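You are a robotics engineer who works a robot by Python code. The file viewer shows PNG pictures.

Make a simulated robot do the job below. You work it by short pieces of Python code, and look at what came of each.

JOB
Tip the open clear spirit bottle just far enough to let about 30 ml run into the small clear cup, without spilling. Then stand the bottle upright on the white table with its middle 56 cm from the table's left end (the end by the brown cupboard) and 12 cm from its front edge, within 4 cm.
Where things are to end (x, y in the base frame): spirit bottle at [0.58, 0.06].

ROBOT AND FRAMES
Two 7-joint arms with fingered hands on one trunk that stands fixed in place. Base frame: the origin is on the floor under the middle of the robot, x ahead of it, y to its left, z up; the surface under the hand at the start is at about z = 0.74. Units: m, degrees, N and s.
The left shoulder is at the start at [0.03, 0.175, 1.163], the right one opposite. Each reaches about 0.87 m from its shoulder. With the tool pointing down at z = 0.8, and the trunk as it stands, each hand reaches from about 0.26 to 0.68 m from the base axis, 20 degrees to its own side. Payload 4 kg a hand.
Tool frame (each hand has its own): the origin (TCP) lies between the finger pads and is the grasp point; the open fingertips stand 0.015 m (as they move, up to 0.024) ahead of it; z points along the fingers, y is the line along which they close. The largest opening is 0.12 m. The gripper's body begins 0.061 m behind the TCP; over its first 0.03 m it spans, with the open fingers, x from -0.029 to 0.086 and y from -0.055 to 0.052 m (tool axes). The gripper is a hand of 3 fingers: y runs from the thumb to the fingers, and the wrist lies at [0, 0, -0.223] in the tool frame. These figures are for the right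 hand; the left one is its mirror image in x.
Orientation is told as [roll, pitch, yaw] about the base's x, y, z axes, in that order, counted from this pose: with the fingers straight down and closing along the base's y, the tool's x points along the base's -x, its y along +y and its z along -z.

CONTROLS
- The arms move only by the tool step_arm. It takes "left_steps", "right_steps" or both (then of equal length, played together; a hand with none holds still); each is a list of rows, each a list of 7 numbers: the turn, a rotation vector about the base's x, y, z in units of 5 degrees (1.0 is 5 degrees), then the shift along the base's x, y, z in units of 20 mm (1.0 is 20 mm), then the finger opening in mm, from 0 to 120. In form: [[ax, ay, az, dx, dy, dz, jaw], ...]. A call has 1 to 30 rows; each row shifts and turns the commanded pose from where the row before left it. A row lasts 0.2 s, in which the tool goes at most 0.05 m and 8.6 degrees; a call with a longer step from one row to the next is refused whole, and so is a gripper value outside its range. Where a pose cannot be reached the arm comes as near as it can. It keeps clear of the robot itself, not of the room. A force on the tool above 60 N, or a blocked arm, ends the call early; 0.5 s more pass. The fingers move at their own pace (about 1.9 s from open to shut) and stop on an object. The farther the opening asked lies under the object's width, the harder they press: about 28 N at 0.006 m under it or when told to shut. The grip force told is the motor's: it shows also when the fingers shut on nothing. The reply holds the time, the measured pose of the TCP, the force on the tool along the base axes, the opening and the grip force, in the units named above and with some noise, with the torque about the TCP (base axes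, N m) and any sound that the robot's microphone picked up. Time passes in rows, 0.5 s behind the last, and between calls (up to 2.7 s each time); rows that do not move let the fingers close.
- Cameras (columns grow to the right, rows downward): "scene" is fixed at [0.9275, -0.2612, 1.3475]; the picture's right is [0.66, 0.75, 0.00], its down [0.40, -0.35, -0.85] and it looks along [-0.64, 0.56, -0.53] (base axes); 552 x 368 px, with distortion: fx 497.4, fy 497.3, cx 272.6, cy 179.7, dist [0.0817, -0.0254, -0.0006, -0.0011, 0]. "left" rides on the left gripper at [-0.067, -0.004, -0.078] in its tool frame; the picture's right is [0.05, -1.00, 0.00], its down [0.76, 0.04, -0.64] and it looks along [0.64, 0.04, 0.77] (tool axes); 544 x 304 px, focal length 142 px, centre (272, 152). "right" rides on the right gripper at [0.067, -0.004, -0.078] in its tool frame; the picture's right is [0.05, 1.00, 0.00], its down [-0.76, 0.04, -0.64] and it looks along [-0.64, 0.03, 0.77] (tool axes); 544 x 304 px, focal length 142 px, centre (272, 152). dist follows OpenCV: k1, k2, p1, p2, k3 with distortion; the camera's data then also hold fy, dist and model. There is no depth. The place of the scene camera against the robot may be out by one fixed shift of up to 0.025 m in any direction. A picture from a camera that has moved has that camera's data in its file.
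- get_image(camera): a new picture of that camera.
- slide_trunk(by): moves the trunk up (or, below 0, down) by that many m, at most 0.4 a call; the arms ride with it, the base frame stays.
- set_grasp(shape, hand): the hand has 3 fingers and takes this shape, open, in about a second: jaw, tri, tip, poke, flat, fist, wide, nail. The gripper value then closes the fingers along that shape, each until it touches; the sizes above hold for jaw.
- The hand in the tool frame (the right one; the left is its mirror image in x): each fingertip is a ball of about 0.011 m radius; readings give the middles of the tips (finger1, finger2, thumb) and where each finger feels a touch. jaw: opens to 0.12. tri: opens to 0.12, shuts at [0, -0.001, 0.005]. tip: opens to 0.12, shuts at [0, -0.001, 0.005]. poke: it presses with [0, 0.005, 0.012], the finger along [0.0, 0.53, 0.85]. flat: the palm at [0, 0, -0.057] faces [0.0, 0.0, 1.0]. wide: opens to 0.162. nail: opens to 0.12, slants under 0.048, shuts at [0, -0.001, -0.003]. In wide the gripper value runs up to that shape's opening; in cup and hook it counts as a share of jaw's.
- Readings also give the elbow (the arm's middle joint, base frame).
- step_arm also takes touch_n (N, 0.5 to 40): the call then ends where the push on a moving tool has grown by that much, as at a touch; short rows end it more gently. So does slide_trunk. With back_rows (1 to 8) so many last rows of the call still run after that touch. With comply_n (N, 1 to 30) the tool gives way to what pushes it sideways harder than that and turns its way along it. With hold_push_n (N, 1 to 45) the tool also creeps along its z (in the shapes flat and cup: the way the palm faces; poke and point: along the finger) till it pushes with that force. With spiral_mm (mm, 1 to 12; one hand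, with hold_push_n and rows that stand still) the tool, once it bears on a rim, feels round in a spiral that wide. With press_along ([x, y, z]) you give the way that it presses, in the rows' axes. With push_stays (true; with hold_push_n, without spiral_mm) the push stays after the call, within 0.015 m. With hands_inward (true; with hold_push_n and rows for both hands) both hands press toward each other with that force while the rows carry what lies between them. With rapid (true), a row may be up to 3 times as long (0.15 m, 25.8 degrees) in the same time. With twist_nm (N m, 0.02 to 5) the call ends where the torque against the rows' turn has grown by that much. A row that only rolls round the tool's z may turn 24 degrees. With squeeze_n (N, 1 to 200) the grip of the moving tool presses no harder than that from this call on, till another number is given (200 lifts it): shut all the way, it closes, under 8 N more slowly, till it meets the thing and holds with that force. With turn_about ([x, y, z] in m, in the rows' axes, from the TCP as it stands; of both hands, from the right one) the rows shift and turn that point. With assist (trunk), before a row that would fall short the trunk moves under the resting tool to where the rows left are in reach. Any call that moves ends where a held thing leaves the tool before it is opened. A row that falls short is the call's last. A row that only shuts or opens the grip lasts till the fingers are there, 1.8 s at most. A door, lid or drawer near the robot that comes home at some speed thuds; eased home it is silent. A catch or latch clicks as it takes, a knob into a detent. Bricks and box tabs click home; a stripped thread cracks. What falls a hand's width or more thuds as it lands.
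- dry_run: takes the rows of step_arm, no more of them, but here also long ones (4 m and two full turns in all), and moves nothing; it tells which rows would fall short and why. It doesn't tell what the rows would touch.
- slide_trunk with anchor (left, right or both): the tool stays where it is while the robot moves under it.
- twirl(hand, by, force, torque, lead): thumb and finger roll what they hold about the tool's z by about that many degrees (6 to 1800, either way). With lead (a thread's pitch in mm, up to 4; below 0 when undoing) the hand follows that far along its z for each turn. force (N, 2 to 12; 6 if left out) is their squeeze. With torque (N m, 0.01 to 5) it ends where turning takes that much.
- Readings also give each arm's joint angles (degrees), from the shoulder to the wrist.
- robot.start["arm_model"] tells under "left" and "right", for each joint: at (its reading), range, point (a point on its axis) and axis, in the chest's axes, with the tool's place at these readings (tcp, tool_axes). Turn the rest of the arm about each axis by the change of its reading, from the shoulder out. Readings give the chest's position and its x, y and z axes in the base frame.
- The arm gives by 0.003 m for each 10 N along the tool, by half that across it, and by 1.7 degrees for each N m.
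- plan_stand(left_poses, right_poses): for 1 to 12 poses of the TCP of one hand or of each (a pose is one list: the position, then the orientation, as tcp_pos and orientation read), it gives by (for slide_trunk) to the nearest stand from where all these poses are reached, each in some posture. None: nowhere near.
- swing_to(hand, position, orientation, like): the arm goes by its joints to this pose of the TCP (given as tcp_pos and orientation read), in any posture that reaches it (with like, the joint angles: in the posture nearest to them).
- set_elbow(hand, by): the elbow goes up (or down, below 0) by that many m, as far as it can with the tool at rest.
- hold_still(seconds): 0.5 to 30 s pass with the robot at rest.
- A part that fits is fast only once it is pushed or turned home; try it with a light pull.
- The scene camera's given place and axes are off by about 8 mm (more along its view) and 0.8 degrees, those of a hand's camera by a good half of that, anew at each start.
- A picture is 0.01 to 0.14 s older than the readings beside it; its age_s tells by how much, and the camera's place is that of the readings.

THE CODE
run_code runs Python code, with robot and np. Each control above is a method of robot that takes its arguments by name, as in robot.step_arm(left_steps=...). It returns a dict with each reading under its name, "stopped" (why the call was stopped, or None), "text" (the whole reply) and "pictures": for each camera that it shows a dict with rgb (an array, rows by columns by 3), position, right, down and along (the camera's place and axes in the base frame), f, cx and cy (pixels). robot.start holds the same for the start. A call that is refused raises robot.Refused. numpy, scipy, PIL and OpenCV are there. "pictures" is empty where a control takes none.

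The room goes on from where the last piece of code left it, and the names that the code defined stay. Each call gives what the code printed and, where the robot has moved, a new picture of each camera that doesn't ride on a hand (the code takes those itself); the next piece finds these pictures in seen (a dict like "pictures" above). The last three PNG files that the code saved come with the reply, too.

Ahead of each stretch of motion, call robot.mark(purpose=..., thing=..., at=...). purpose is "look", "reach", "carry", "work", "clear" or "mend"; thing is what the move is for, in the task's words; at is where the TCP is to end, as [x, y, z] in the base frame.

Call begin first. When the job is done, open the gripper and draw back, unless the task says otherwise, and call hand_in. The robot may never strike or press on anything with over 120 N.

Request:
begin()

```text
The code runs in /workdir/runs/start0.
clock: 0.0
left_tcp_pos: [0.3532, 0.3322, 1.0776]
left_orientation: [0.0, -0.1, -0.1]
left_wrist_force: [0.0, -0.1, 0.4]
left_moment: [0.0, -0.01, -0.05]
left_grip_width: 0.1199
left_gripper_force: 0.1
left_shape: jaw
left_fingertips: [[-0.0157, 0.0703, 0.0052], [0.0146, 0.0713, 0.005], [0.0002, -0.0715, 0.0022]]
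left_joint angles: [12.8, 4.9, -4.7, 119.7, -24.1, 51.8, 86.9]
left_elbow: [0.0938, 0.3047, 1.4646]
right_tcp_pos: [0.515, -0.0439, 1.0142]
right_orientation: [0.1, 0.0, 0.0]
right_wrist_force: [-0.1, 0.2, 0.1]
right_moment: [-0.04, -0.02, 0.0]
right_grip_width: 0.1201
right_gripper_force: 0.0
right_shape: jaw
right_fingertips: [[0.0149, 0.0704, 0.0058], [-0.0147, 0.07, 0.0052], [0.0001, -0.0722, 0.0027]]
right_joint angles: [-8.6, 45.4, 12.6, 89.2, -33.7, 57.7, -50.8]
right_elbow: [0.287, -0.2049, 1.3761]
trunk travel left (down, up): [-0.225, 0.315]
chest position: [0.0005, 0.0006, 1.1635]
chest axes: [[1.0, -0.0002, -0.0004], [0.0002, 1.0, 0.0], [0.0004, 0.0, 1.0]]
at 0 s; pictures: scene
```

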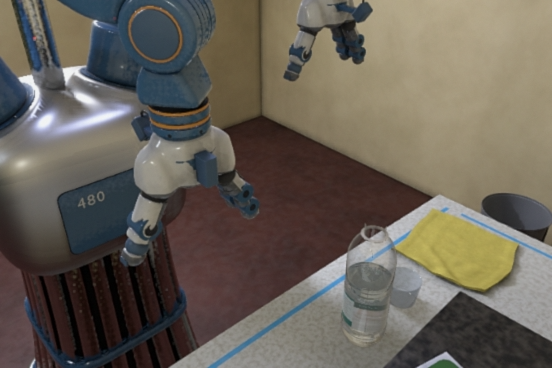

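```python
from PIL import Image
import cv2
print(robot.start.keys())
print(robot.start['arm_model'])
P={}
for c in ['scene','left','right']:
    r=robot.get_image(camera=c)
    p=r['pictures'][c]; P[c]=p
    print(c,{k:v for k,v in p.items() if k!='rgb'})
    im=Image.fromarray(p['rgb']); im=im.resize((im.width*2,im.height*2),Image.LANCZOS); im.save(f'{c}.png')
```

```text
dict_keys(['stopped', 'text', 'clock', 'left_tcp_pos', 'left_orientation', 'left_wrist_force', 'left_moment', 'left_grip_width', 'left_gripper_force', 'left_shape', 'left_fingertips', 'left_joint angles', 'left_elbow', 'right_tcp_pos', 'right_orientation', 'right_wrist_force', 'right_moment', 'right_grip_width', 'right_gripper_force', 'right_shape', 'right_fingertips', 'right_joint angles', 'right_elbow', 'trunk travel left (down, up)', 'chest position', 'chest axes', 'pictures', 'arm_model'])
{'left': {'at': [12.8, 4.88, -4.72, 119.68, -24.08, 51.75, 86.93], 'range': [[-129.0, 129.0], [-84.0, 118.0], [-147.0, 147.0], [2.0, 147.0], [-164.0, 164.0], [-115.0, 115.0], [-172.0, 172.0]], 'point': [[0.0296, 0.1201, -0.1501], [0.0296, 0.175, 0.0002], [0.0378, 0.2108, 0.093], [0.0913, 0.3037, 0.303], [0.188, 0.3235, 0.268], [0.3519, 0.3323, 0.1388], [0.3519, 0.3323, 0.0688]], 'axis': [[-0.0003, 0.3429, 0.9394], [-0.2215, 0.916, -0.3344], [-0.0827, -0.3593, -0.9295], [-0.3007, 0.8983, -0.3205], [-0.7846, -0.0419, 0.6187], [-0.0533, 0.9986, 0.0], [-0.0005, 0.0, 1.0]], 'slides': [False, False, False, False, False, False, False], 'tcp': [0.352, 0.3323, -0.0838], 'tool_axes': [[-1.0, 0.0001, -0.0005], [0.0001, 1.0, 0.0], [0.0005, 0.0, -1.0]]}, 'right': {'at': [-8.55, 45.4, 12.56, 89.17, -33.67, 57.71, -50.82], 'range': [[-129.0, 129.0], [-84.0, 118.0], [-147.0, 147.0], [2.0, 147.0], [-164.0, 164.0], [-115.0, 115.0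], [-172.0, 172.0]], 'point': [[0.0296, -0.1202, -0.1501], [0.0296, -0.1751, 0.0002], [0.0999, -0.1892, 0.0697], [0.2871, -0.2028, 0.2123], [0.3765, -0.1557, 0.1851], [0.5135, -0.0441, 0.0736], [0.5135, -0.0441, 0.0036]], 'axis': [[0.0003, 0.3429, -0.9394], [-0.1488, 0.9289, 0.3391], [0.7039, -0.1413, 0.6961], [-0.2962, 0.8323, 0.4685], [0.6557, 0.5339, -0.5339], [-0.6316, 0.7753, -0.0003], [0.0004, -0.0001, -1.0]], 'slides': [False, False, False, False, False, False, False], 'tcp': [0.5136, -0.0441, -0.149], 'tool_axes': [[-1.0, 0.0002, -0.0004], [0.0002, 1.0, -0.0001], [0.0004, -0.0001, -1.0]]}}
scene {'position': array([ 0.9275, -0.2612,  1.3475]), 'right': array([0.6578, 0.7532, 0.    ]), 'down': array([ 0.3978, -0.3474, -0.8491]), 'along': array([-0.6396,  0.5586, -0.5282]), 'f': 497.4, 'cx': 272.6, 'cy': 179.7, 'fy': 497.3, 'dist': array([ 0.0817, -0.0254, -0.0006, -0.0011,  0.    ]), 'model': 'radial', 'age_s': 0.071}
left {'position': array([0.4212, 0.3293, 1.1575]), 'right': array([-5.350e-02, -9.986e-01,  2.000e-04]), 'down': array([-0.7643,  0.041 ,  0.6435]), 'along': array([-0.6426,  0.0343, -0.7654]), 'f': 142.5, 'cx': 272.0, 'cy': 152.0, 'age_s': 0.085}
right {'position': array([ 0.4476, -0.0483,  1.093 ]), 'right': array([-0.0544,  0.9986,  0.0014]), 'down': array([0.7644, 0.0408, 0.6435]), 'along': array([ 0.6424,  0.036 , -0.7656]), 'f': 142.5, 'cx': 272.0, 'cy': 152.0, 'age_s': 0.085}
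at 0 s; pictures: scene.png, left.png, right.png
```

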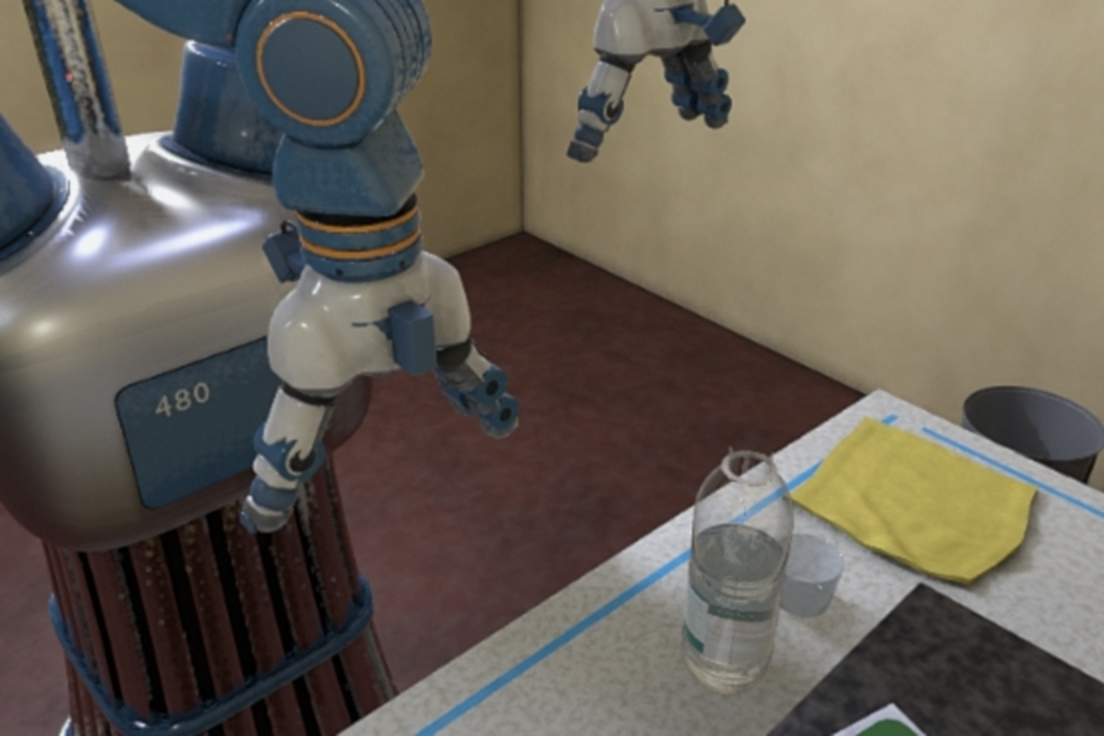

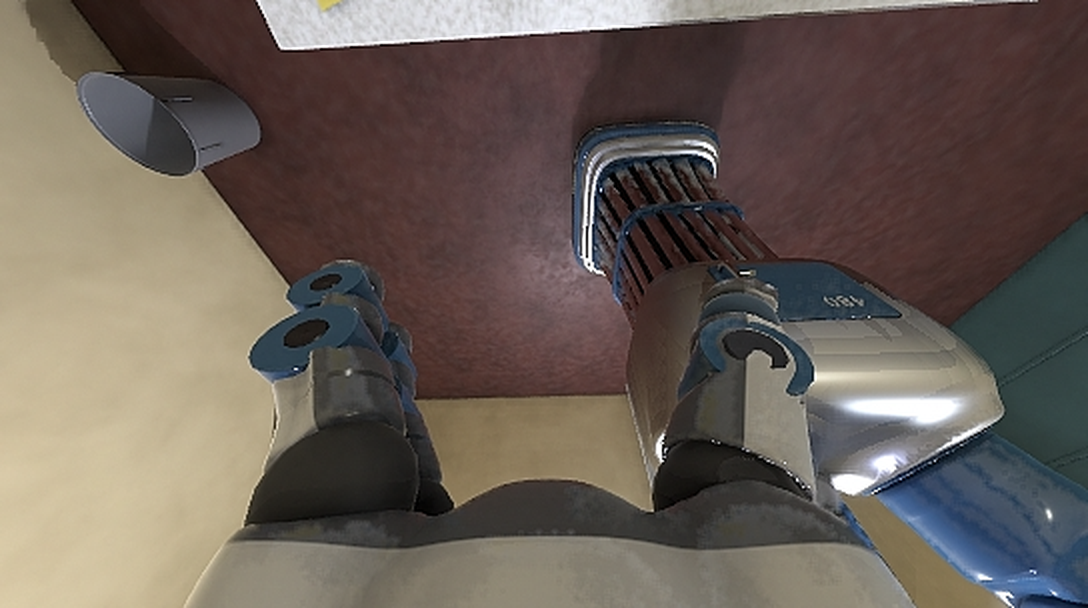

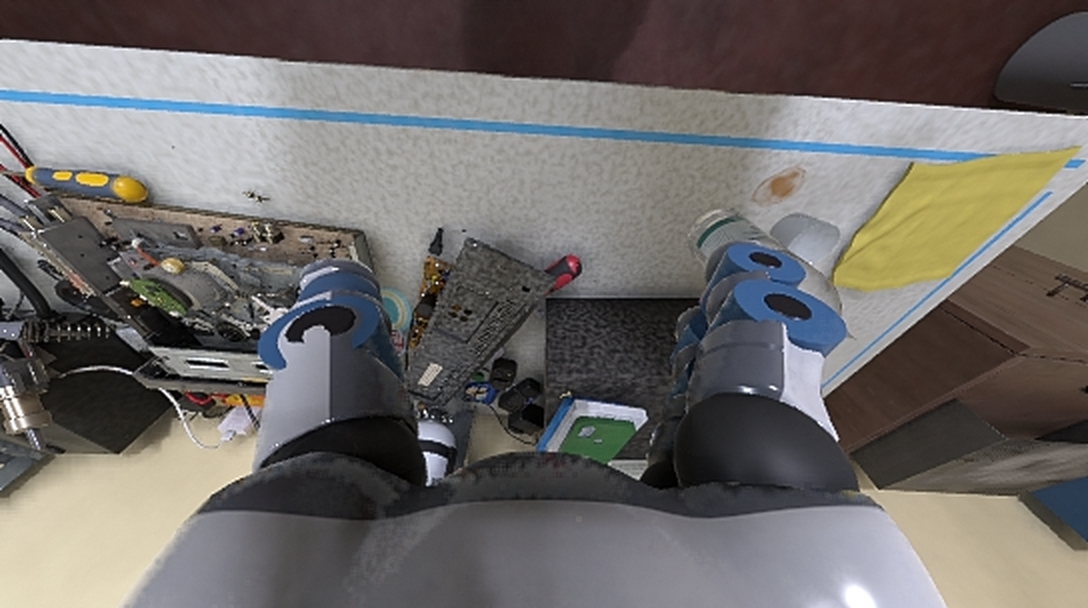

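```python
def avg(c,n=8):
    ims=[]
    for i in range(n):
        p=robot.get_image(camera=c)['pictures'][c]; ims.append(p['rgb'].astype(float))
    p=dict(p); p['rgb']=np.mean(ims,0).clip(0,255).astype(np.uint8); return p
def ray(p,u,v):
    if 'dist' in p:
        K=np.array([[p['f'],0,p['cx']],[0,p.get('fy',p['f']),p['cy']],[0,0,1]])
        x,y=cv2.undistortPoints(np.array([[[u,v]]],float),K,np.array(p['dist'],float))[0,0]
    else: x=(u-p['cx'])/p['f']; y=(v-p['cy'])/p['f']
    d=x*np.array(p['right'])+y*np.array(p['down'])+np.array(p['along']); return d/np.linalg.norm(d)
def onz(p,u,v,z):
    d=ray(p,u,v); o=np.array(p['position']); return o+d*(z-o[2])/d[2]
def proj(p,X):
    X=np.atleast_2d(X)-np.array(p['position']); c=np.stack([X@p['right'],X@p['down'],X@p['along']],1)
    K=np.array([[p['f'],0,p['cx']],[0,p.get('fy',p['f']),p['cy']],[0,0,1]])
    return cv2.projectPoints(c,np.zeros(3),np.zeros(3),K,np.array(p.get('dist',np.zeros(5)),float))[0][:,0]
from PIL import ImageDraw
def crop(p,box,s,name,grid=10,pts=None,gain=None):
    x0,y0,x1,y1=box
    a=p['rgb'][y0:y1,x0:x1]
    if gain is not None:
        a=((a.astype(float)-gain[0])/(gain[1]-gain[0])*255).clip(0,255).astype(np.uint8)
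    im=Image.fromarray(a).resize(((x1-x0)*s,(y1-y0)*s),Image.BICUBIC); d=ImageDraw.Draw(im)
    if grid:
        for x in range((x0//grid+1)*grid,x1,grid):
            X=(x-x0+.5)*s; d.line([X,0,X,8],fill='red'); d.text((X+2,8),str(x),fill='red')
        for y in range((y0//grid+1)*grid,y1,grid):
            Y=(y-y0+.5)*s; d.line([0,Y,8,Y],fill='red'); d.text((10,Y-5),str(y),fill='red')
    if pts is not None:
        for u,v in pts:
            X=(u-x0+.5)*s;Y=(v-y0+.5)*s; d.ellipse([X-1,Y-1,X+1,Y+1],fill='red')
    im.save(name)
S0=avg('scene'); R0=avg('right'); L0=avg('left')
crop(S0,(325,210,445,360),7,'a.png')
crop(R0,(320,60,460,180),8,'b.png')
print(robot.get_image(camera='scene')['text'])
```

```text
taken
at 0 s; pictures: a.png, b.png
```

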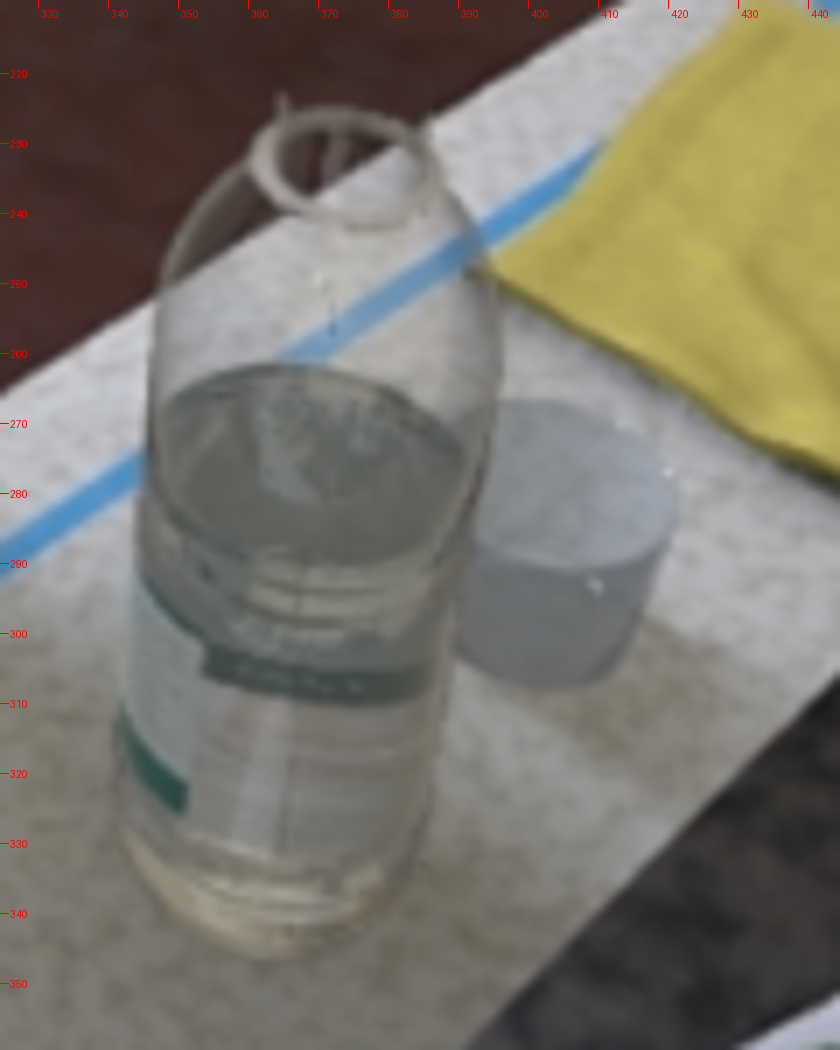

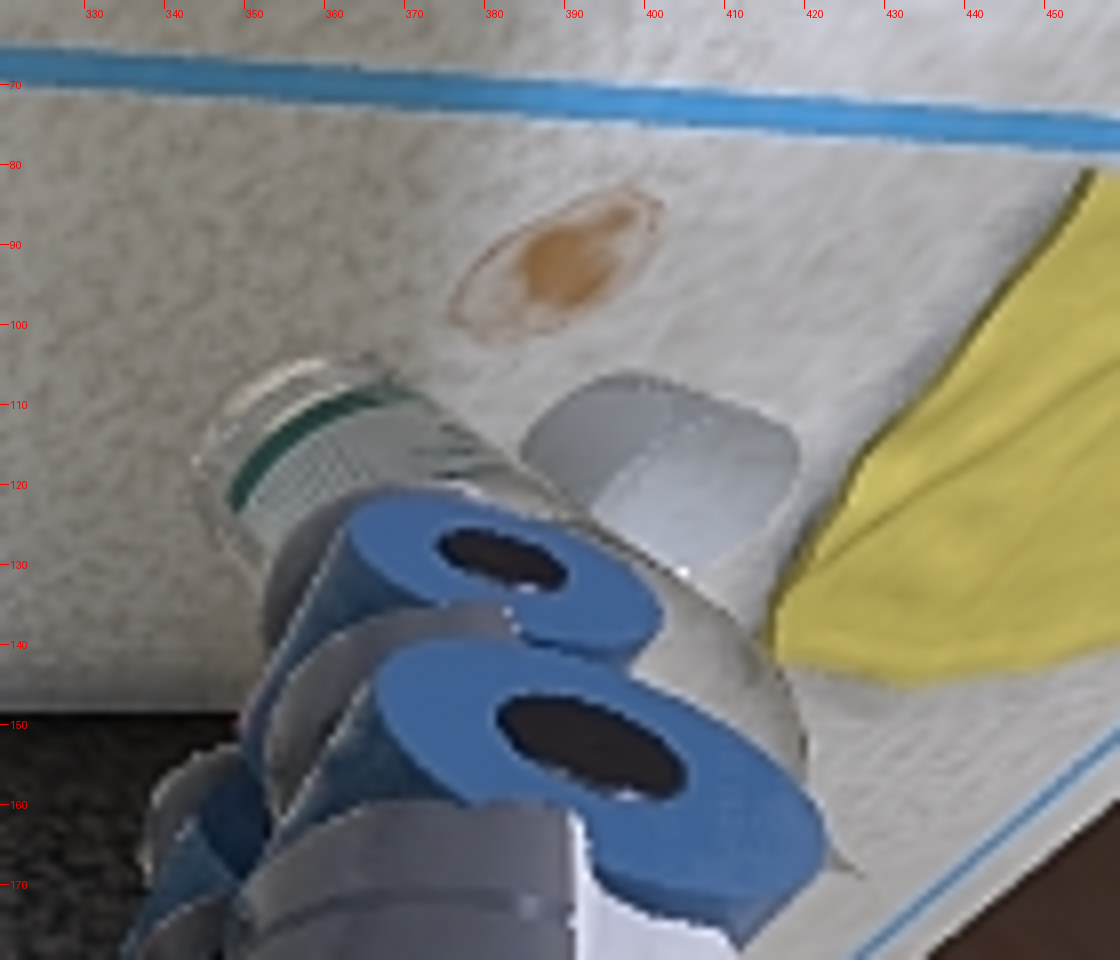

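```python
crop(S0,(380,170,552,368),6,'a.png')
crop(R0,(400,30,544,210),6,'b.png')
crop(L0,(100,0,220,60),8,'c.png')
z=0.74
for n,(u,v) in dict(botfront=(362,346),cupfront=(402,307.5),corner=(439.5,195),mat=(460.5,292),clothnear=(395,248)).items():
    print('S',n,onz(S0,u,v,z).round(4))
for n,(u,v) in dict(botfront=(354,106),cupfront=(393,108),clothnear=(456,81),clothb=(416.5,141)).items():
    print('R',n,onz(R0,u,v,z).round(4))
```

```text
S botfront [0.6342 0.1724 0.74  ]
S cupfront [0.6266 0.2809 0.74  ]
S corner [0.4798 0.6144 0.74  ]
S mat [0.6688 0.384  0.74  ]
S clothnear [0.5275 0.3947 0.74  ]
R botfront [0.5798 0.1686 0.74  ]
R cupfront [0.5796 0.2711 0.74  ]
R clothnear [0.5099 0.3765 0.74  ]
R clothb [0.6767 0.4052 0.74  ]
at 0 s; pictures: a.png, b.png, c.png
```

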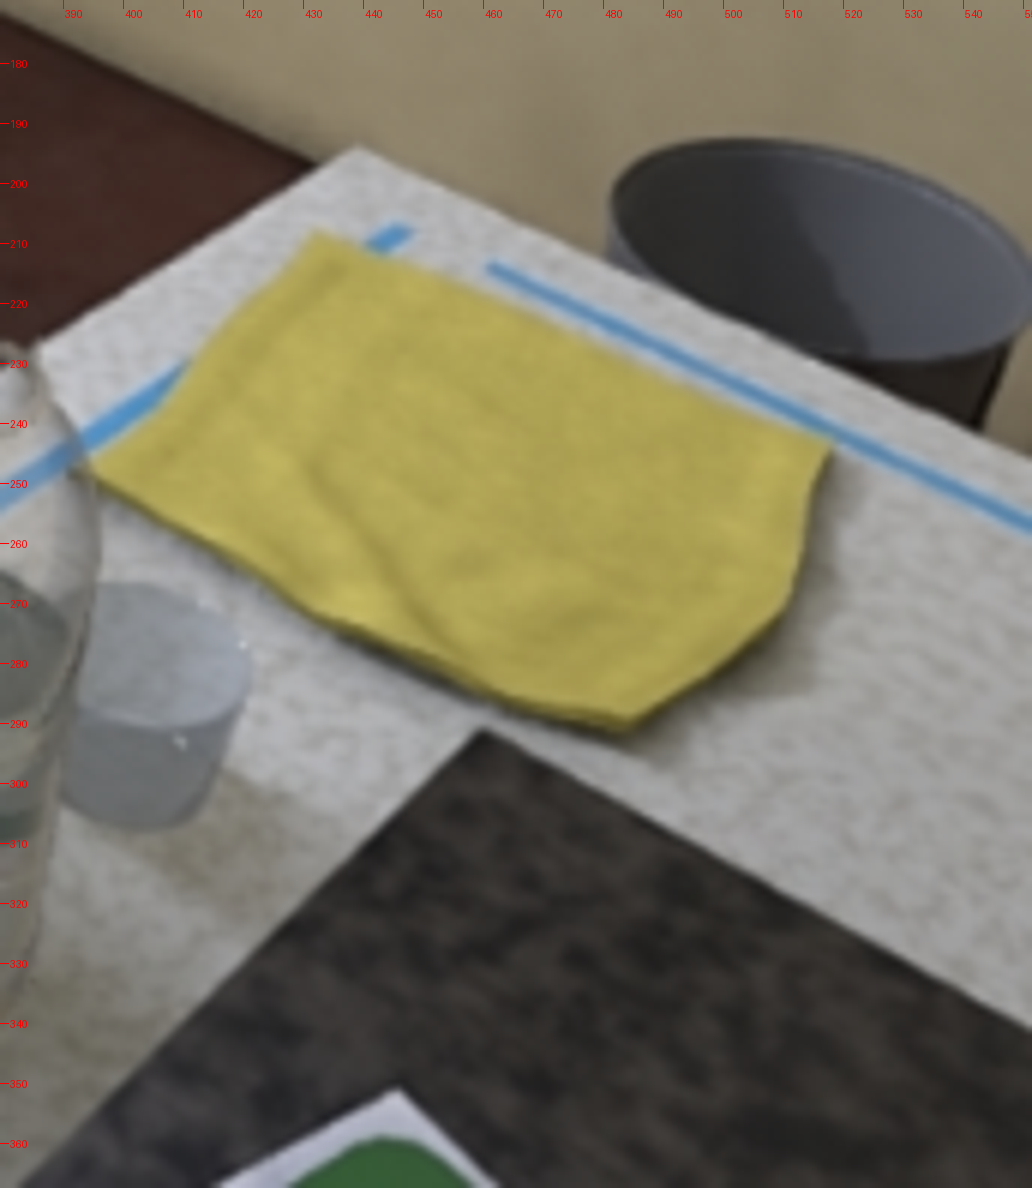

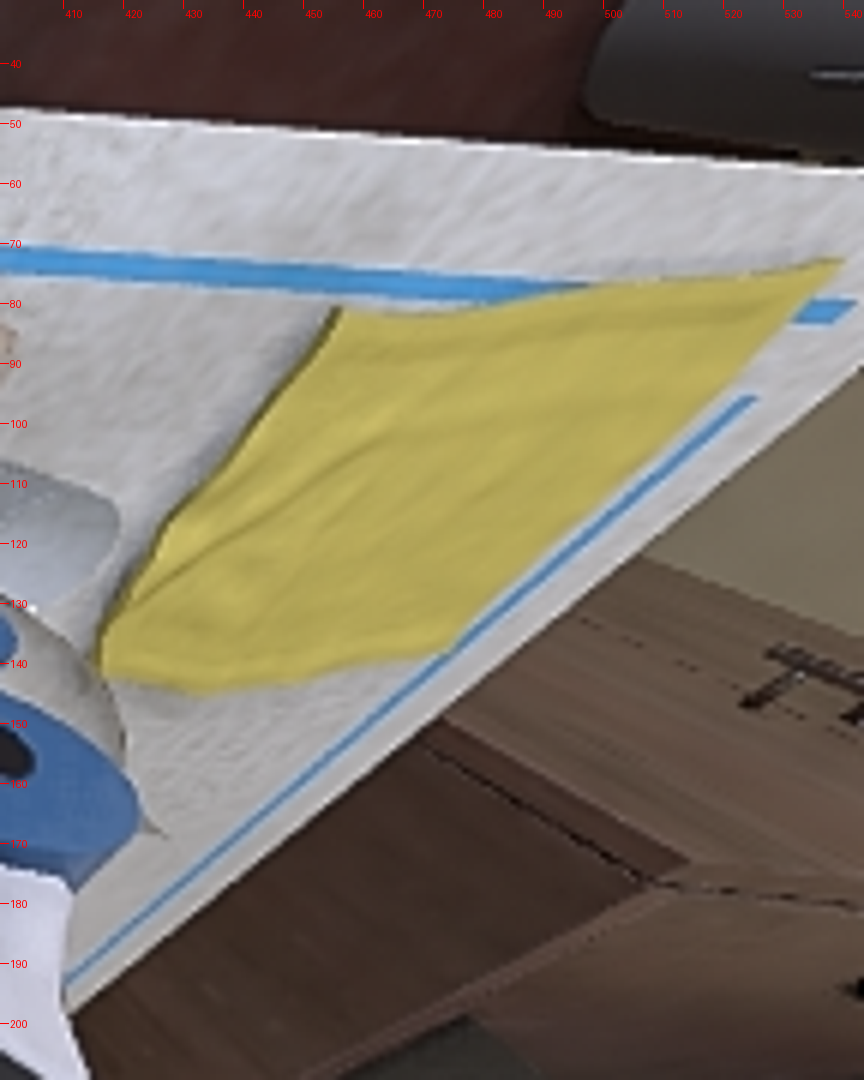

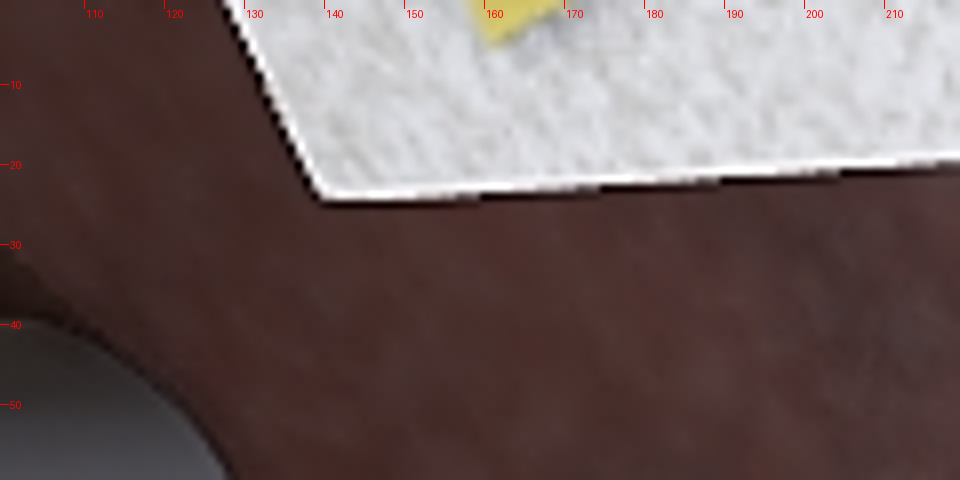

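```python
from scipy.spatial.transform import Rotation as Rot
from scipy.optimize import least_squares
R0T=np.diag([-1.,1,-1])
def Rtool(o): return Rot.from_euler('xyz',o,degrees=True).as_matrix()@R0T
st=robot.start
tips=[]
for h in ['left','right']:
    for t in st[h+'_fingertips']:
        tips.append(np.array(st[h+'_tcp_pos'])+Rtool(st[h+'_orientation'])@np.array(t))
tips=np.array(tips); pp=proj(S0,tips); print(tips,pp)
crop(S0,(110,160,280,280),6,'a.png',pts=pp)
crop(S0,(270,0,390,90),8,'b.png',pts=pp)
for n,obs in dict(corner=[(S0,439.2,193.7),(L0,139.5,24.7)],c1=[(S0,432.3,207.8),(L0,161,5.3),(R0,540,72.7)],thin=[(S0,460.7,213.7),(R0,525,95.7)],thick=[(S0,447,207.3),(R0,540.5,81)],c2=[(S0,518.3,243.7),(R0,474,138.5)],c3=[(S0,484,289.5),(R0,416.5,141)]).items():
    print(n,[onz(p,u,v,.74).round(4) for p,u,v in obs])
for u,v in [(20,20.5),(272,38.5),(400,47.5),(540,57.5)]: print(onz(R0,u,v,.74))
for u,v in [(139.5,24.7),(220,20)]: print(onz(L0,u,v,.74))
```

```text
[[ 0.36903172  0.40247248  1.07242741]
 [ 0.33873321  0.40352536  1.07257453]
 [ 0.35287905  0.26070045  1.07539965]
 [ 0.5001      0.02651002  1.00852288]
 [ 0.5297      0.02610897  1.00912218]
 [ 0.5149     -0.11609518  1.01137399]] [[348.55118959  54.01562445]
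 [336.12077728  49.80041099]
 [281.97431154  68.42133483]
 [220.2552053  194.19551678]
 [234.63448869 204.22807176]
 [116.73415506 247.75583389]]
corner [array([0.4765, 0.6184, 0.74  ]), array([0.4492, 0.6178, 0.74  ])]
c1 [array([0.4976, 0.5608, 0.74  ]), array([0.4756, 0.5544, 0.74  ]), array([0.4837, 0.5472, 0.74  ])]
thin [array([0.5475, 0.5863, 0.74  ]), array([0.5322, 0.5738, 0.74  ])]
thick [array([0.5165, 0.5855, 0.74  ]), array([0.4994, 0.5698, 0.74  ])]
c2 [array([0.6697, 0.5801, 0.74  ]), array([0.6586, 0.5715, 0.74  ])]
c3 [array([0.6909, 0.4192, 0.74  ]), array([0.6767, 0.4052, 0.74  ])]
[ 0.4562075  -0.50645431  0.74      ]
[ 0.45686925 -0.04733249  0.74      ]
[0.4570159  0.20956449 0.74      ]
[0.45744248 0.51159754 0.74      ]
[0.44920689 0.6177763  0.74      ]
[0.44723507 0.43990984 0.74      ]
at 0 s; pictures: a.png, b.png
```

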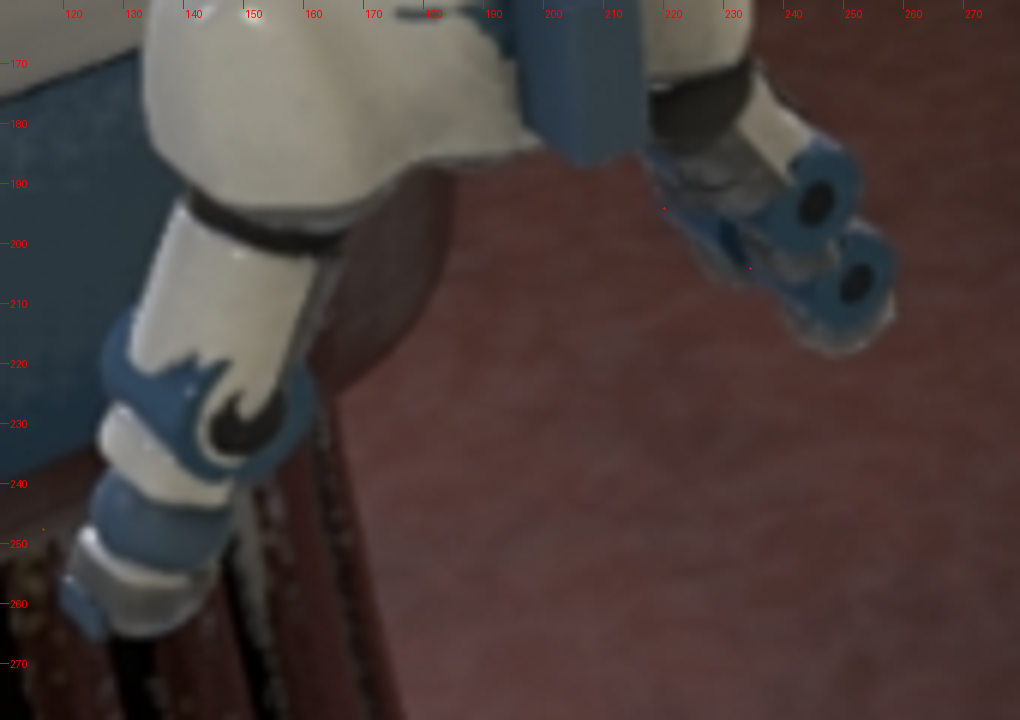

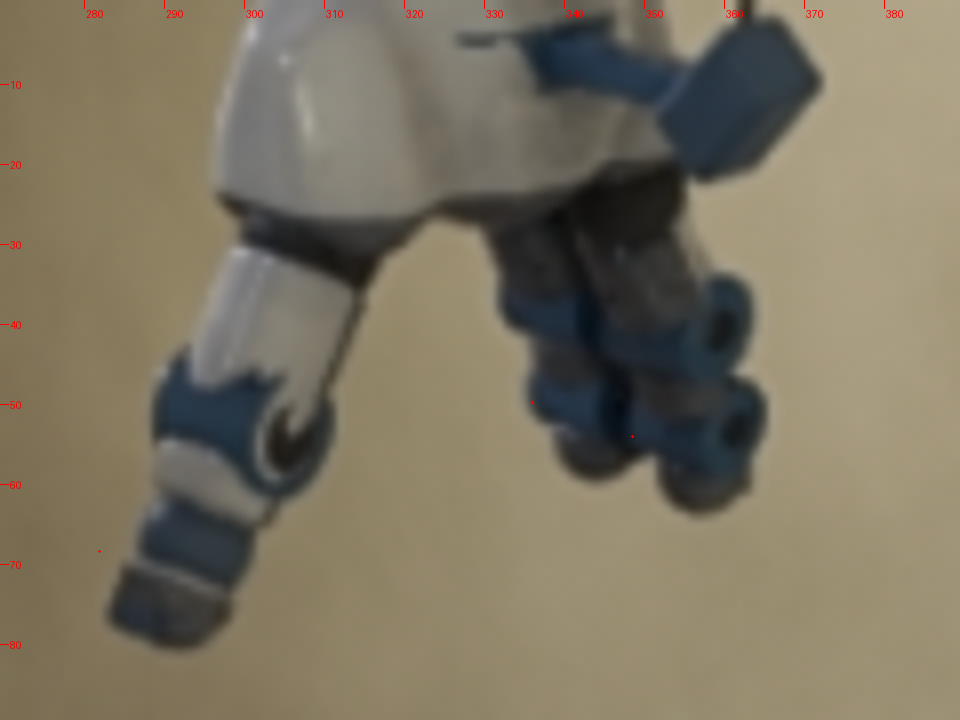

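```python
def adj(p,x):
    q=dict(p); Rm=Rot.from_rotvec(x[3:6]).as_matrix()
    q['position']=np.array(p['position'])+x[:3]
    for k in ['right','down','along']: q[k]=Rm@np.array(p[k])
    return q
tipobs=np.array([(357.3,58),(344.5,54),(291,74),(233.5,198.5),(249,209.5),(132.5,255)])
F=dict(corner=([('S',439.2,193.7),('L',139.5,24.7)],0),c1=([('S',432.3,207.8),('L',161,5.3),('R',540,72.7)],0.002),thin=([('S',460.7,213.7),('R',525,95.7)],0),thick=([('S',447,207.3),('R',540.5,81)],0),c2=([('S',518.3,243.7),('R',474,138.5)],.003),c3=([('S',484,289.5),('R',416.5,141)],.004))
def res(x,full=False):
    C=dict(S=adj(S0,x[:6]),R=adj(R0,x[6:12]),L=adj(L0,x[12:18])); zt=x[18]; r=[]
    r+=list(x[:3]/.015)+list(x[3:6]/np.radians(.5))+list(x[6:9]/.003)+list(x[9:12]/np.radians(.35))+list(x[12:15]/.003)+list(x[15:18]/np.radians(.35))+[(zt-.74)/.005]
    r+=list((proj(C['S'],tips)-tipobs).ravel()/1.5)
    for i,(n,(obs,dz)) in enumerate(F.items()):
        X=np.array([x[21+2*i],x[22+2*i],zt+dz])
        for c,u,v in obs: r+=list((proj(C[c],X)[0]-[u,v])/.7)
    # front edge
    for c,u,v,s in [('R',20,20.5,.002),('R',272,38.5,.002),('R',400,47.5,.002),('R',540,57.5,.002),('L',139.5,24.7,.002),('L',220,20,.002),('S',439.2,193.7,.002),('S',386,226.7,.002),('S',325,265.5,.002),('S',170,367,.003)]:
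        X=onz(C[c],u,v,zt); r.append((X[0]-x[19]-x[20]*X[1])/s)
    if full: return C,np.array(r)
    return np.array(r)
x0=np.r_[np.zeros(18),.74,.457,0,np.concatenate([onz(S0,o[0][1],o[0][2],.74)[:2] for o,_ in F.values()])]
sol=least_squares(res,x0); C,r=res(sol.x,True); print(sol.x.round(4)); print(r.round(1))
xs=sol.x.copy(); S=C['S']; Rr=C['R']; zt=xs[18]
for n,(u,v) in dict(botfront=(362,346),cupfront=(402,307.5),mat=(460,291)).items():
    print('S',n,onz(S,u,v,zt).round(4))
for n,(u,v) in dict(botfront=(354,106),cupfront=(393,108),mat=(272,149),mat2=(340,148.5),screw=(289,132)).items():
    print('R',n,onz(Rr,u,v,zt).round(4))
```

```text
[-9.700e-03 -9.500e-03  3.800e-03 -2.800e-03  8.300e-03  1.000e-04
 -1.400e-03  1.200e-03  1.100e-03  3.100e-03  3.100e-03  2.300e-03
  2.800e-03  3.000e-04  0.000e+00  2.000e-04 -4.800e-03 -9.000e-04
  7.375e-01  4.544e-01 -4.000e-04  4.548e-01  6.195e-01  4.802e-01
  5.555e-01  5.288e-01  5.847e-01  4.970e-01  5.832e-01  6.536e-01
  5.742e-01  6.750e-01  4.103e-01]
[-0.6 -0.6  0.3 -0.3  1.   0.  -0.5  0.4  0.4  0.5  0.5  0.4  0.9  0.1
  0.   0.  -0.8 -0.1 -0.5  0.1  0.   0.2 -0.1  0.5 -0.6 -0.   0.8 -0.5
  0.1  0.2 -0.5 -0.2 -0.6  0.1 -0.3  0.2  0.9 -0.1  0.4  0.1  0.   0.3
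  0.3 -0.  -0.5 -0.3  0.4  0.4  0.5  0.4 -0.3 -0.5 -1.  -0.2  0.1  0.3
  0.6  0.1  0.  -0.1 -0.2  0.2 -1.   0.9  0.  -0.2  0.3]
S botfront [0.6157 0.1666 0.7375]
S cupfront [0.6082 0.2762 0.7375]
S mat [0.6492 0.3814 0.7375]
R botfront [0.5783 0.1736 0.7375]
R cupfront [0.578  0.2775 0.7375]
R mat [ 0.7311 -0.0293  0.7375]
R mat2 [0.7175 0.1882 0.7375]
R screw [0.665  0.0167 0.7375]
at 0 s; pictures: none, as the robot has not moved
```

```python
crop(R0,(190,90,400,250),5,'a.png',gain=(0,160))
crop(S0,(340,260,552,368),5,'b.png',gain=(0,160))
```

```text
at 0 s; pictures: a.png, b.png
```

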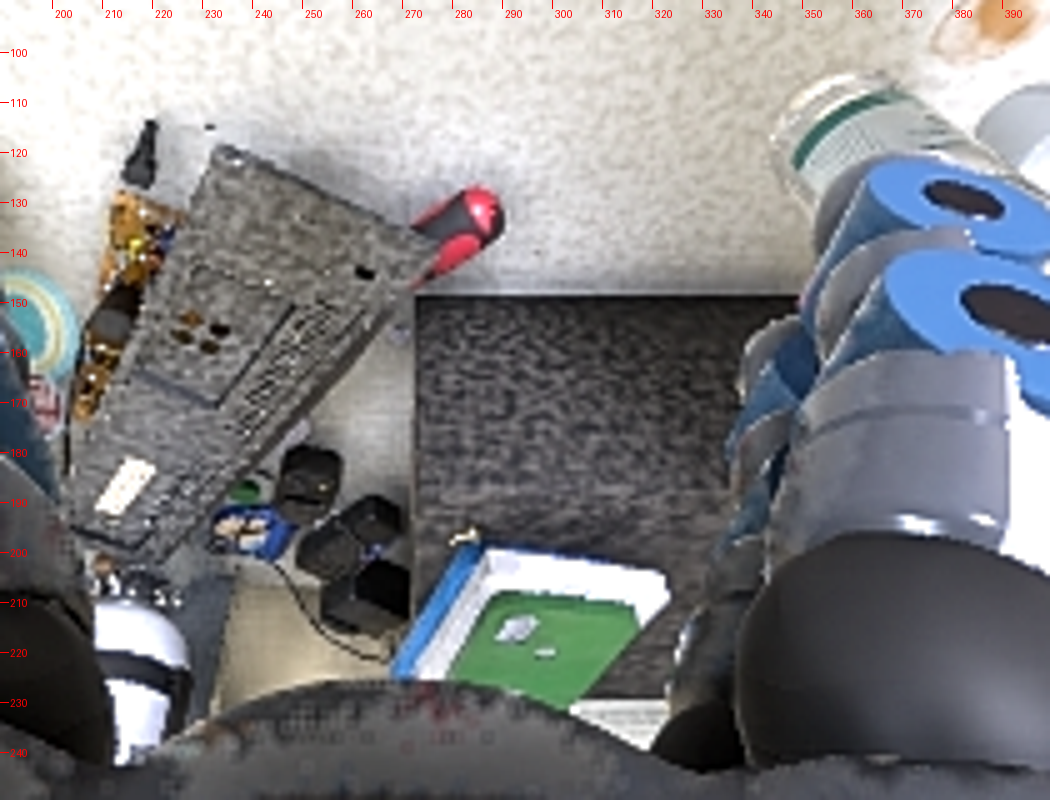

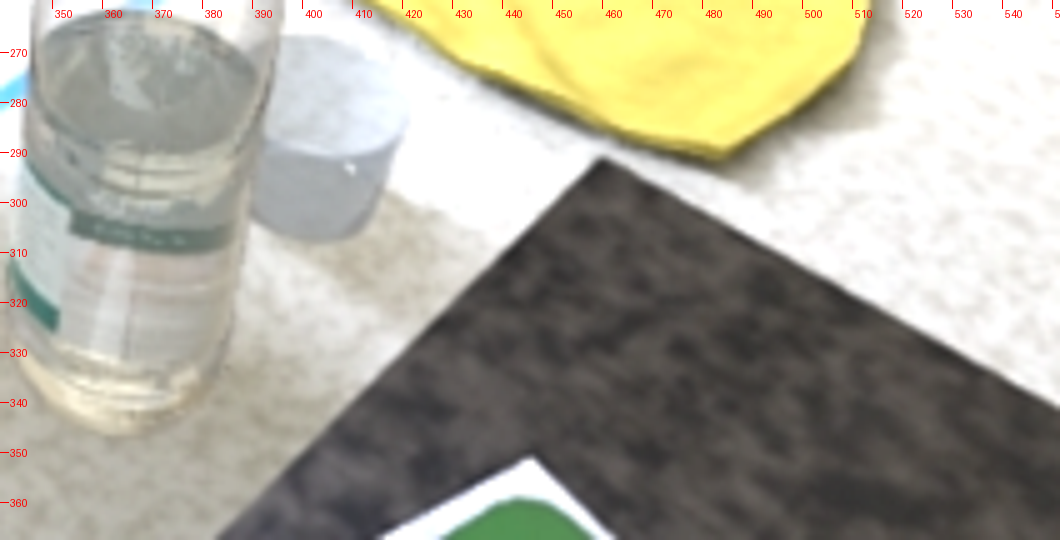

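```python
def onx(p,u,v,x):
    d=ray(p,u,v); o=np.array(p['position']); return o+d*(x-o[0])/d[0]
print('box top',onx(Rr,272,188,.731),onx(Rr,335,187.5,.718))
for z in [.86,.87,.88]: print(onz(S,460,291,z),onz(S,383,367,z))
def axdist(p,u,v,c):
    d=ray(p,u,v); o=np.array(p['position']); n=np.array([d[1],-d[0]]); n/=np.linalg.norm(n)
    t=(c-o[:2])@d[:2]/(d[:2]@d[:2])
    return (o[:2]-c)@n, o[2]+t*d[2]
sil=[(S,341,318),(S,342.7,303),(S,344.3,285),(S,346,265),(S,385.5,328),(S,387.3,316),(S,390,300),(S,393.5,280),(S,396,262),(Rr,345.5,123),(Rr,351,131.5),(Rr,373,109.5),(Rr,385,118),(Rr,400,129)]
f=lambda x:[abs(axdist(p,u,v,x[:2])[0])-x[2] for p,u,v in sil]
s=least_squares(f,[.6,.19,.033]); print(s.x,np.round(s.fun,4)); B=s.x[:2]; print([np.round(axdist(p,u,v,B),4) for p,u,v in sil])
def ring(c,r,z,n=60):
    a=np.linspace(0,2*np.pi,n,endpoint=False); return np.c_[c[0]+r*np.cos(a),c[1]+r*np.sin(a),np.full(n,z)]
def fitring(obs,x0,fix={}):
    def f(x):
        x=x.copy()
        for k,v in fix.items(): x[k]=v
        return [np.linalg.norm(onz(p,u,v,x[3])[:2]-x[:2])-x[2] for p,u,v in obs]
    s=least_squares(f,x0); x=s.x.copy()
    for k,v in fix.items(): x[k]=v
    return x.round(4),np.round(s.fun,4)
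print('mouth',fitring([(S,360.3,231.5),(S,387.5,236),(S,372,224.7),(S,376,242.3),(S,364.5,238.7),(S,382.5,227.3)],[*B,.018,.9],{0:B[0]}))
print('mouth in',fitring([(S,363.7,232),(S,384.5,235),(S,372,227),(S,375.5,240)],[*B,.018,.9],{0:B[0]}))
print('liq',fitring([(S,365,261.5),(S,372,290),(S,346.7,272),(S,391.5,279),(S,354,264),(S,382,266)],[*B,.03,.85],{0:B[0]}))
print('cup rim',fitring([(S,401,266.5),(S,412,269.7),(S,420,277),(S,421.3,282),(S,416,289),(S,406,291),(S,395,288.5),(Rr,419.5,118),(Rr,417,113),(Rr,415.5,125),(Rr,409,130),(Rr,407,112.5),(Rr,399,118),(Rr,394,123)],[.6,.29,.028,.78]))
print('cup bottom',fitring([(S,402,307.8),(S,409,306.5),(S,394,305.7),(S,390.5,303.5),(Rr,385,117),(Rr,388,111.5),(Rr,393,107.7),(Rr,399,106)],[.6,.29,.02,zt],{3:zt}))
```

```text
box top [ 0.731      -0.02995854  0.88727179] [0.718      0.11866745 0.88985326]
[0.70283566 0.25126669 0.86      ] [0.71105081 0.07459679 0.86      ]
[0.7072108 0.2406429 0.87     ] [0.71525875 0.06756876 0.87      ]
[0.71158594 0.23001912 0.88      ] [0.71946669 0.06054073 0.88      ]
[0.59984149 0.18606089 0.03330044] [ 0.001   0.0004  0.0003  0.0004 -0.0001 -0.0001  0.0003  0.001   0.0006
 -0.0023  0.0003 -0.0012 -0.0005 -0.0002]
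[array([-0.0343,  0.7634]), array([-0.0337,  0.7953]), array([-0.0336,  0.8317]), array([-0.0337,  0.8703]), array([0.0332, 0.7598]), array([0.0332, 0.7852]), array([0.0336, 0.8179]), array([0.0343, 0.8569]), array([0.0339, 0.89  ]), array([0.031 , 0.7447]), array([0.0336, 0.7858]), array([-0.0321,  0.7725]), array([-0.0328,  0.8177]), array([-0.0331,  0.8631])]
mouth (array([0.5998, 0.1858, 0.0189, 0.9324]), array([-0.0005, -0.0008,  0.0003,  0.0007,  0.    ,  0.0003]))
mouth in (array([0.5998, 0.186 , 0.0141, 0.932 ]), array([-0.0002, -0.0002,  0.0002,  0.0002]))
liq (array([0.5998, 0.1856, 0.0304, 0.8565]), array([-0.0006, -0.0011,  0.0011,  0.0012, -0.0003, -0.0004]))
cup rim (array([0.595 , 0.2872, 0.0284, 0.7854]), array([ 0.0003,  0.    , -0.0001,  0.0001, -0.0001,  0.0002,  0.0007,
       -0.0001, -0.0006, -0.0001,  0.    ,  0.0014, -0.0015, -0.0003]))
cup bottom (array([0.5935, 0.2905, 0.0213, 0.7375]), array([-0.0002, -0.0001, -0.0002,  0.0001,  0.0007, -0.0002, -0.0002,
        0.0002]))
at 0 s; pictures: none, as the robot has not moved
```

```python
def toolpts(h,pts,st=st): return np.array(st[h+'_tcp_pos'])+np.array(pts)@Rtool(st[h+'_orientation']).T
pts=[[0.067,-.004,-.078],[-0.067,-.004,-.078],[0,0,-.223],[0,0,-.061],[0.086,0,-.08]]
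pp=np.vstack([proj(S,toolpts('right',pts)),proj(S,toolpts('left',pts))]); print(pp.round(1))
crop(S0,(90,0,390,280),4,'a.png',grid=20,pts=pp)
```

```text
[[148.6 143.4]
 [219.1 191.8]
 [166.8  22.1]
 [186.  178.2]
 [143.2 135. ]
 [294.7   7.2]
 [355.6  22.1]
 [330.5 -92.3]
 [324.7  24.8]
 [288.8   3.7]]
at 0 s; pictures: a.png
```

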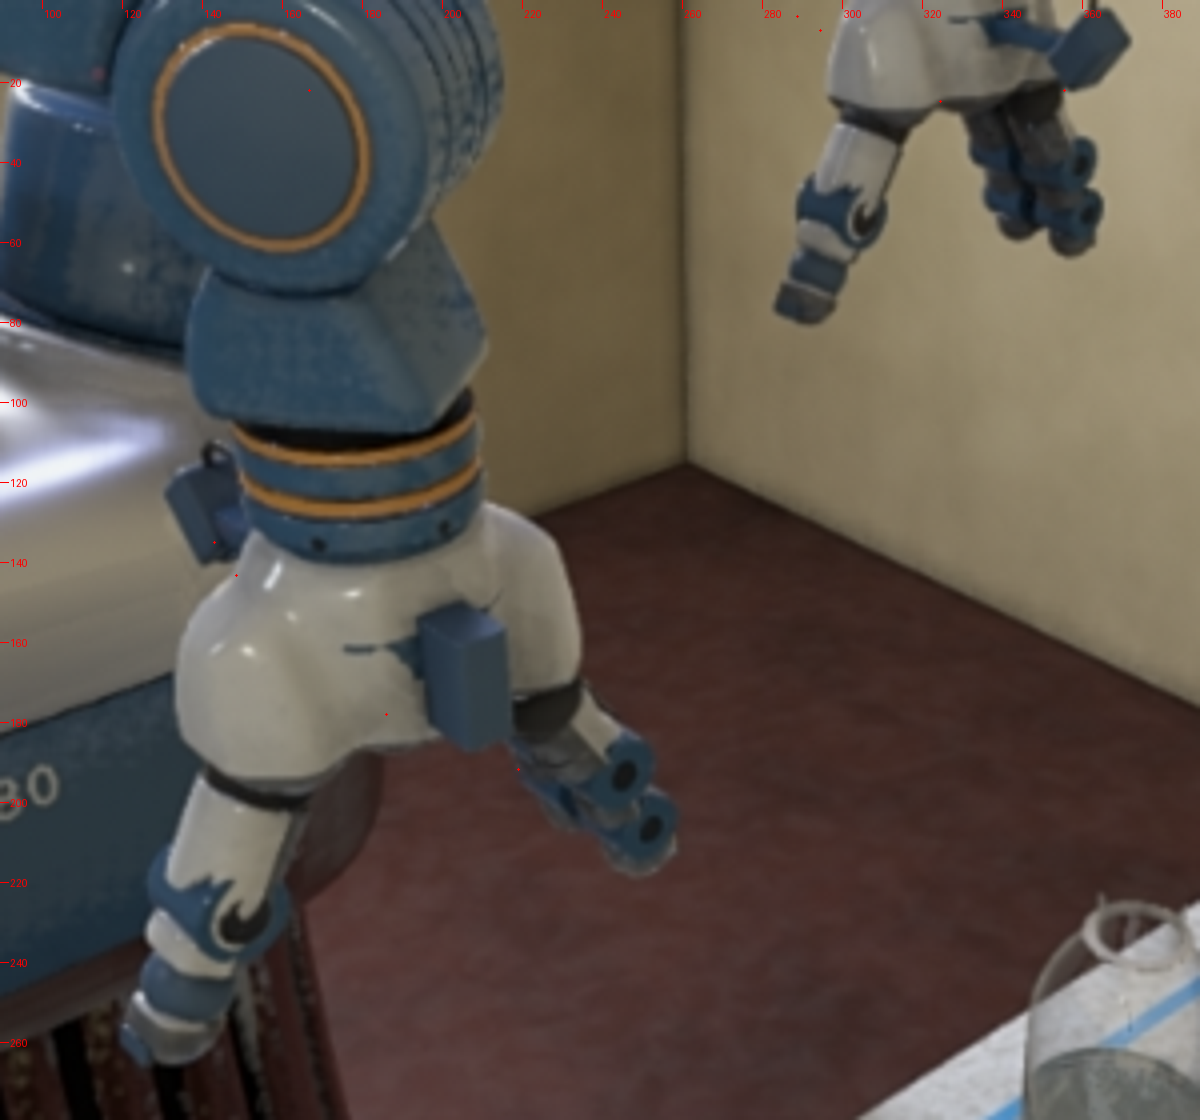

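```python
from scipy.spatial.transform import Slerp
def rows_from(poses,jaws):
    rows=[]
    for (p0,R0_),(p1,R1_),j in zip(poses[:-1],poses[1:],jaws):
        rv=np.degrees(Rot.from_matrix(R1_@R0_.T).as_rotvec())/5
        rows.append([*map(float,rv),*map(float,(np.array(p1)-p0)/.02),float(j)])
    return rows
PSI=-15
Rg=Rtool([0,-90,PSI]); ez=Rg[:,2]; ey=Rg[:,1]; print(Rg.round(3))
Bc=np.array([.5998,.186]); CUP=np.array([.5945,.288]); ZT=.7375
G=np.r_[Bc,ZT+.095]+.003*ez
W1=G-.135*ez+[0,0,.03]
p0=np.array(st['left_tcp_pos']); Rs=Rtool(st['left_orientation'])
def Rtilt(th): return Rot.from_rotvec(-np.radians(th)*ez).as_matrix()@Rg
Lp=np.r_[CUP,.805]-.006*ey
def tcp_for(lip,th): return lip-Rot.from_rotvec(-np.radians(th)*ez).as_matrix()@(np.array([0,0,.1])+.0165*ey-.003*ez)
E=np.r_[.577,.06,G[2]]+.003*ez
poses=[(p0,Rs),(W1,Rg),(G,Rg),(G+[0,0,.03],Rg),(tcp_for(Lp+[0,0,.05],45),Rtilt(45)),(tcp_for(Lp,80),Rtilt(80)),(G+[0,-.03,.03],Rg),(E,Rg),(E-.12*ez,Rg)]
r=robot.dry_run(left_steps=rows_from(poses,[100]*8)); print(r['text'])
print([p.round(3) for p,_ in poses])
prof=[(0.003,.026),(.01,.0325),(.02,.0335),(.08,.0335),(.145,.0335),(.155,.0325),(.165,.029),(.175,.023),(.183,.0185),(.195,.0185)]
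pts=np.vstack([ring(Bc,r_,ZT+z_,40) for z_,r_ in prof[4:]])
crop(S0,(335,215,410,290),12,'a.png',pts=proj(S,pts),gain=(20,200))
crop(R0,(380,110,450,190),12,'b.png',pts=proj(Rr,pts),gain=(20,220))
```

```text
[[-0.     0.259  0.966]
 [ 0.     0.966 -0.259]
 [-1.     0.    -0.   ]]
every row is in reach
left fingertips at the last pose, as now bent (base frame): [[0.486, 0.158, 0.849], [0.486, 0.158, 0.819], [0.447, 0.02, 0.834]]
[array([0.353, 0.332, 1.078]), array([0.472, 0.22 , 0.862]), array([0.603, 0.185, 0.832]), array([0.603, 0.185, 0.862]), array([0.575, 0.202, 0.796]), array([0.57 , 0.184, 0.804]), array([0.603, 0.155, 0.862]), array([0.58 , 0.059, 0.832]), array([0.464, 0.09 , 0.832])]
at 0 s; pictures: scene, a.png, b.png
```

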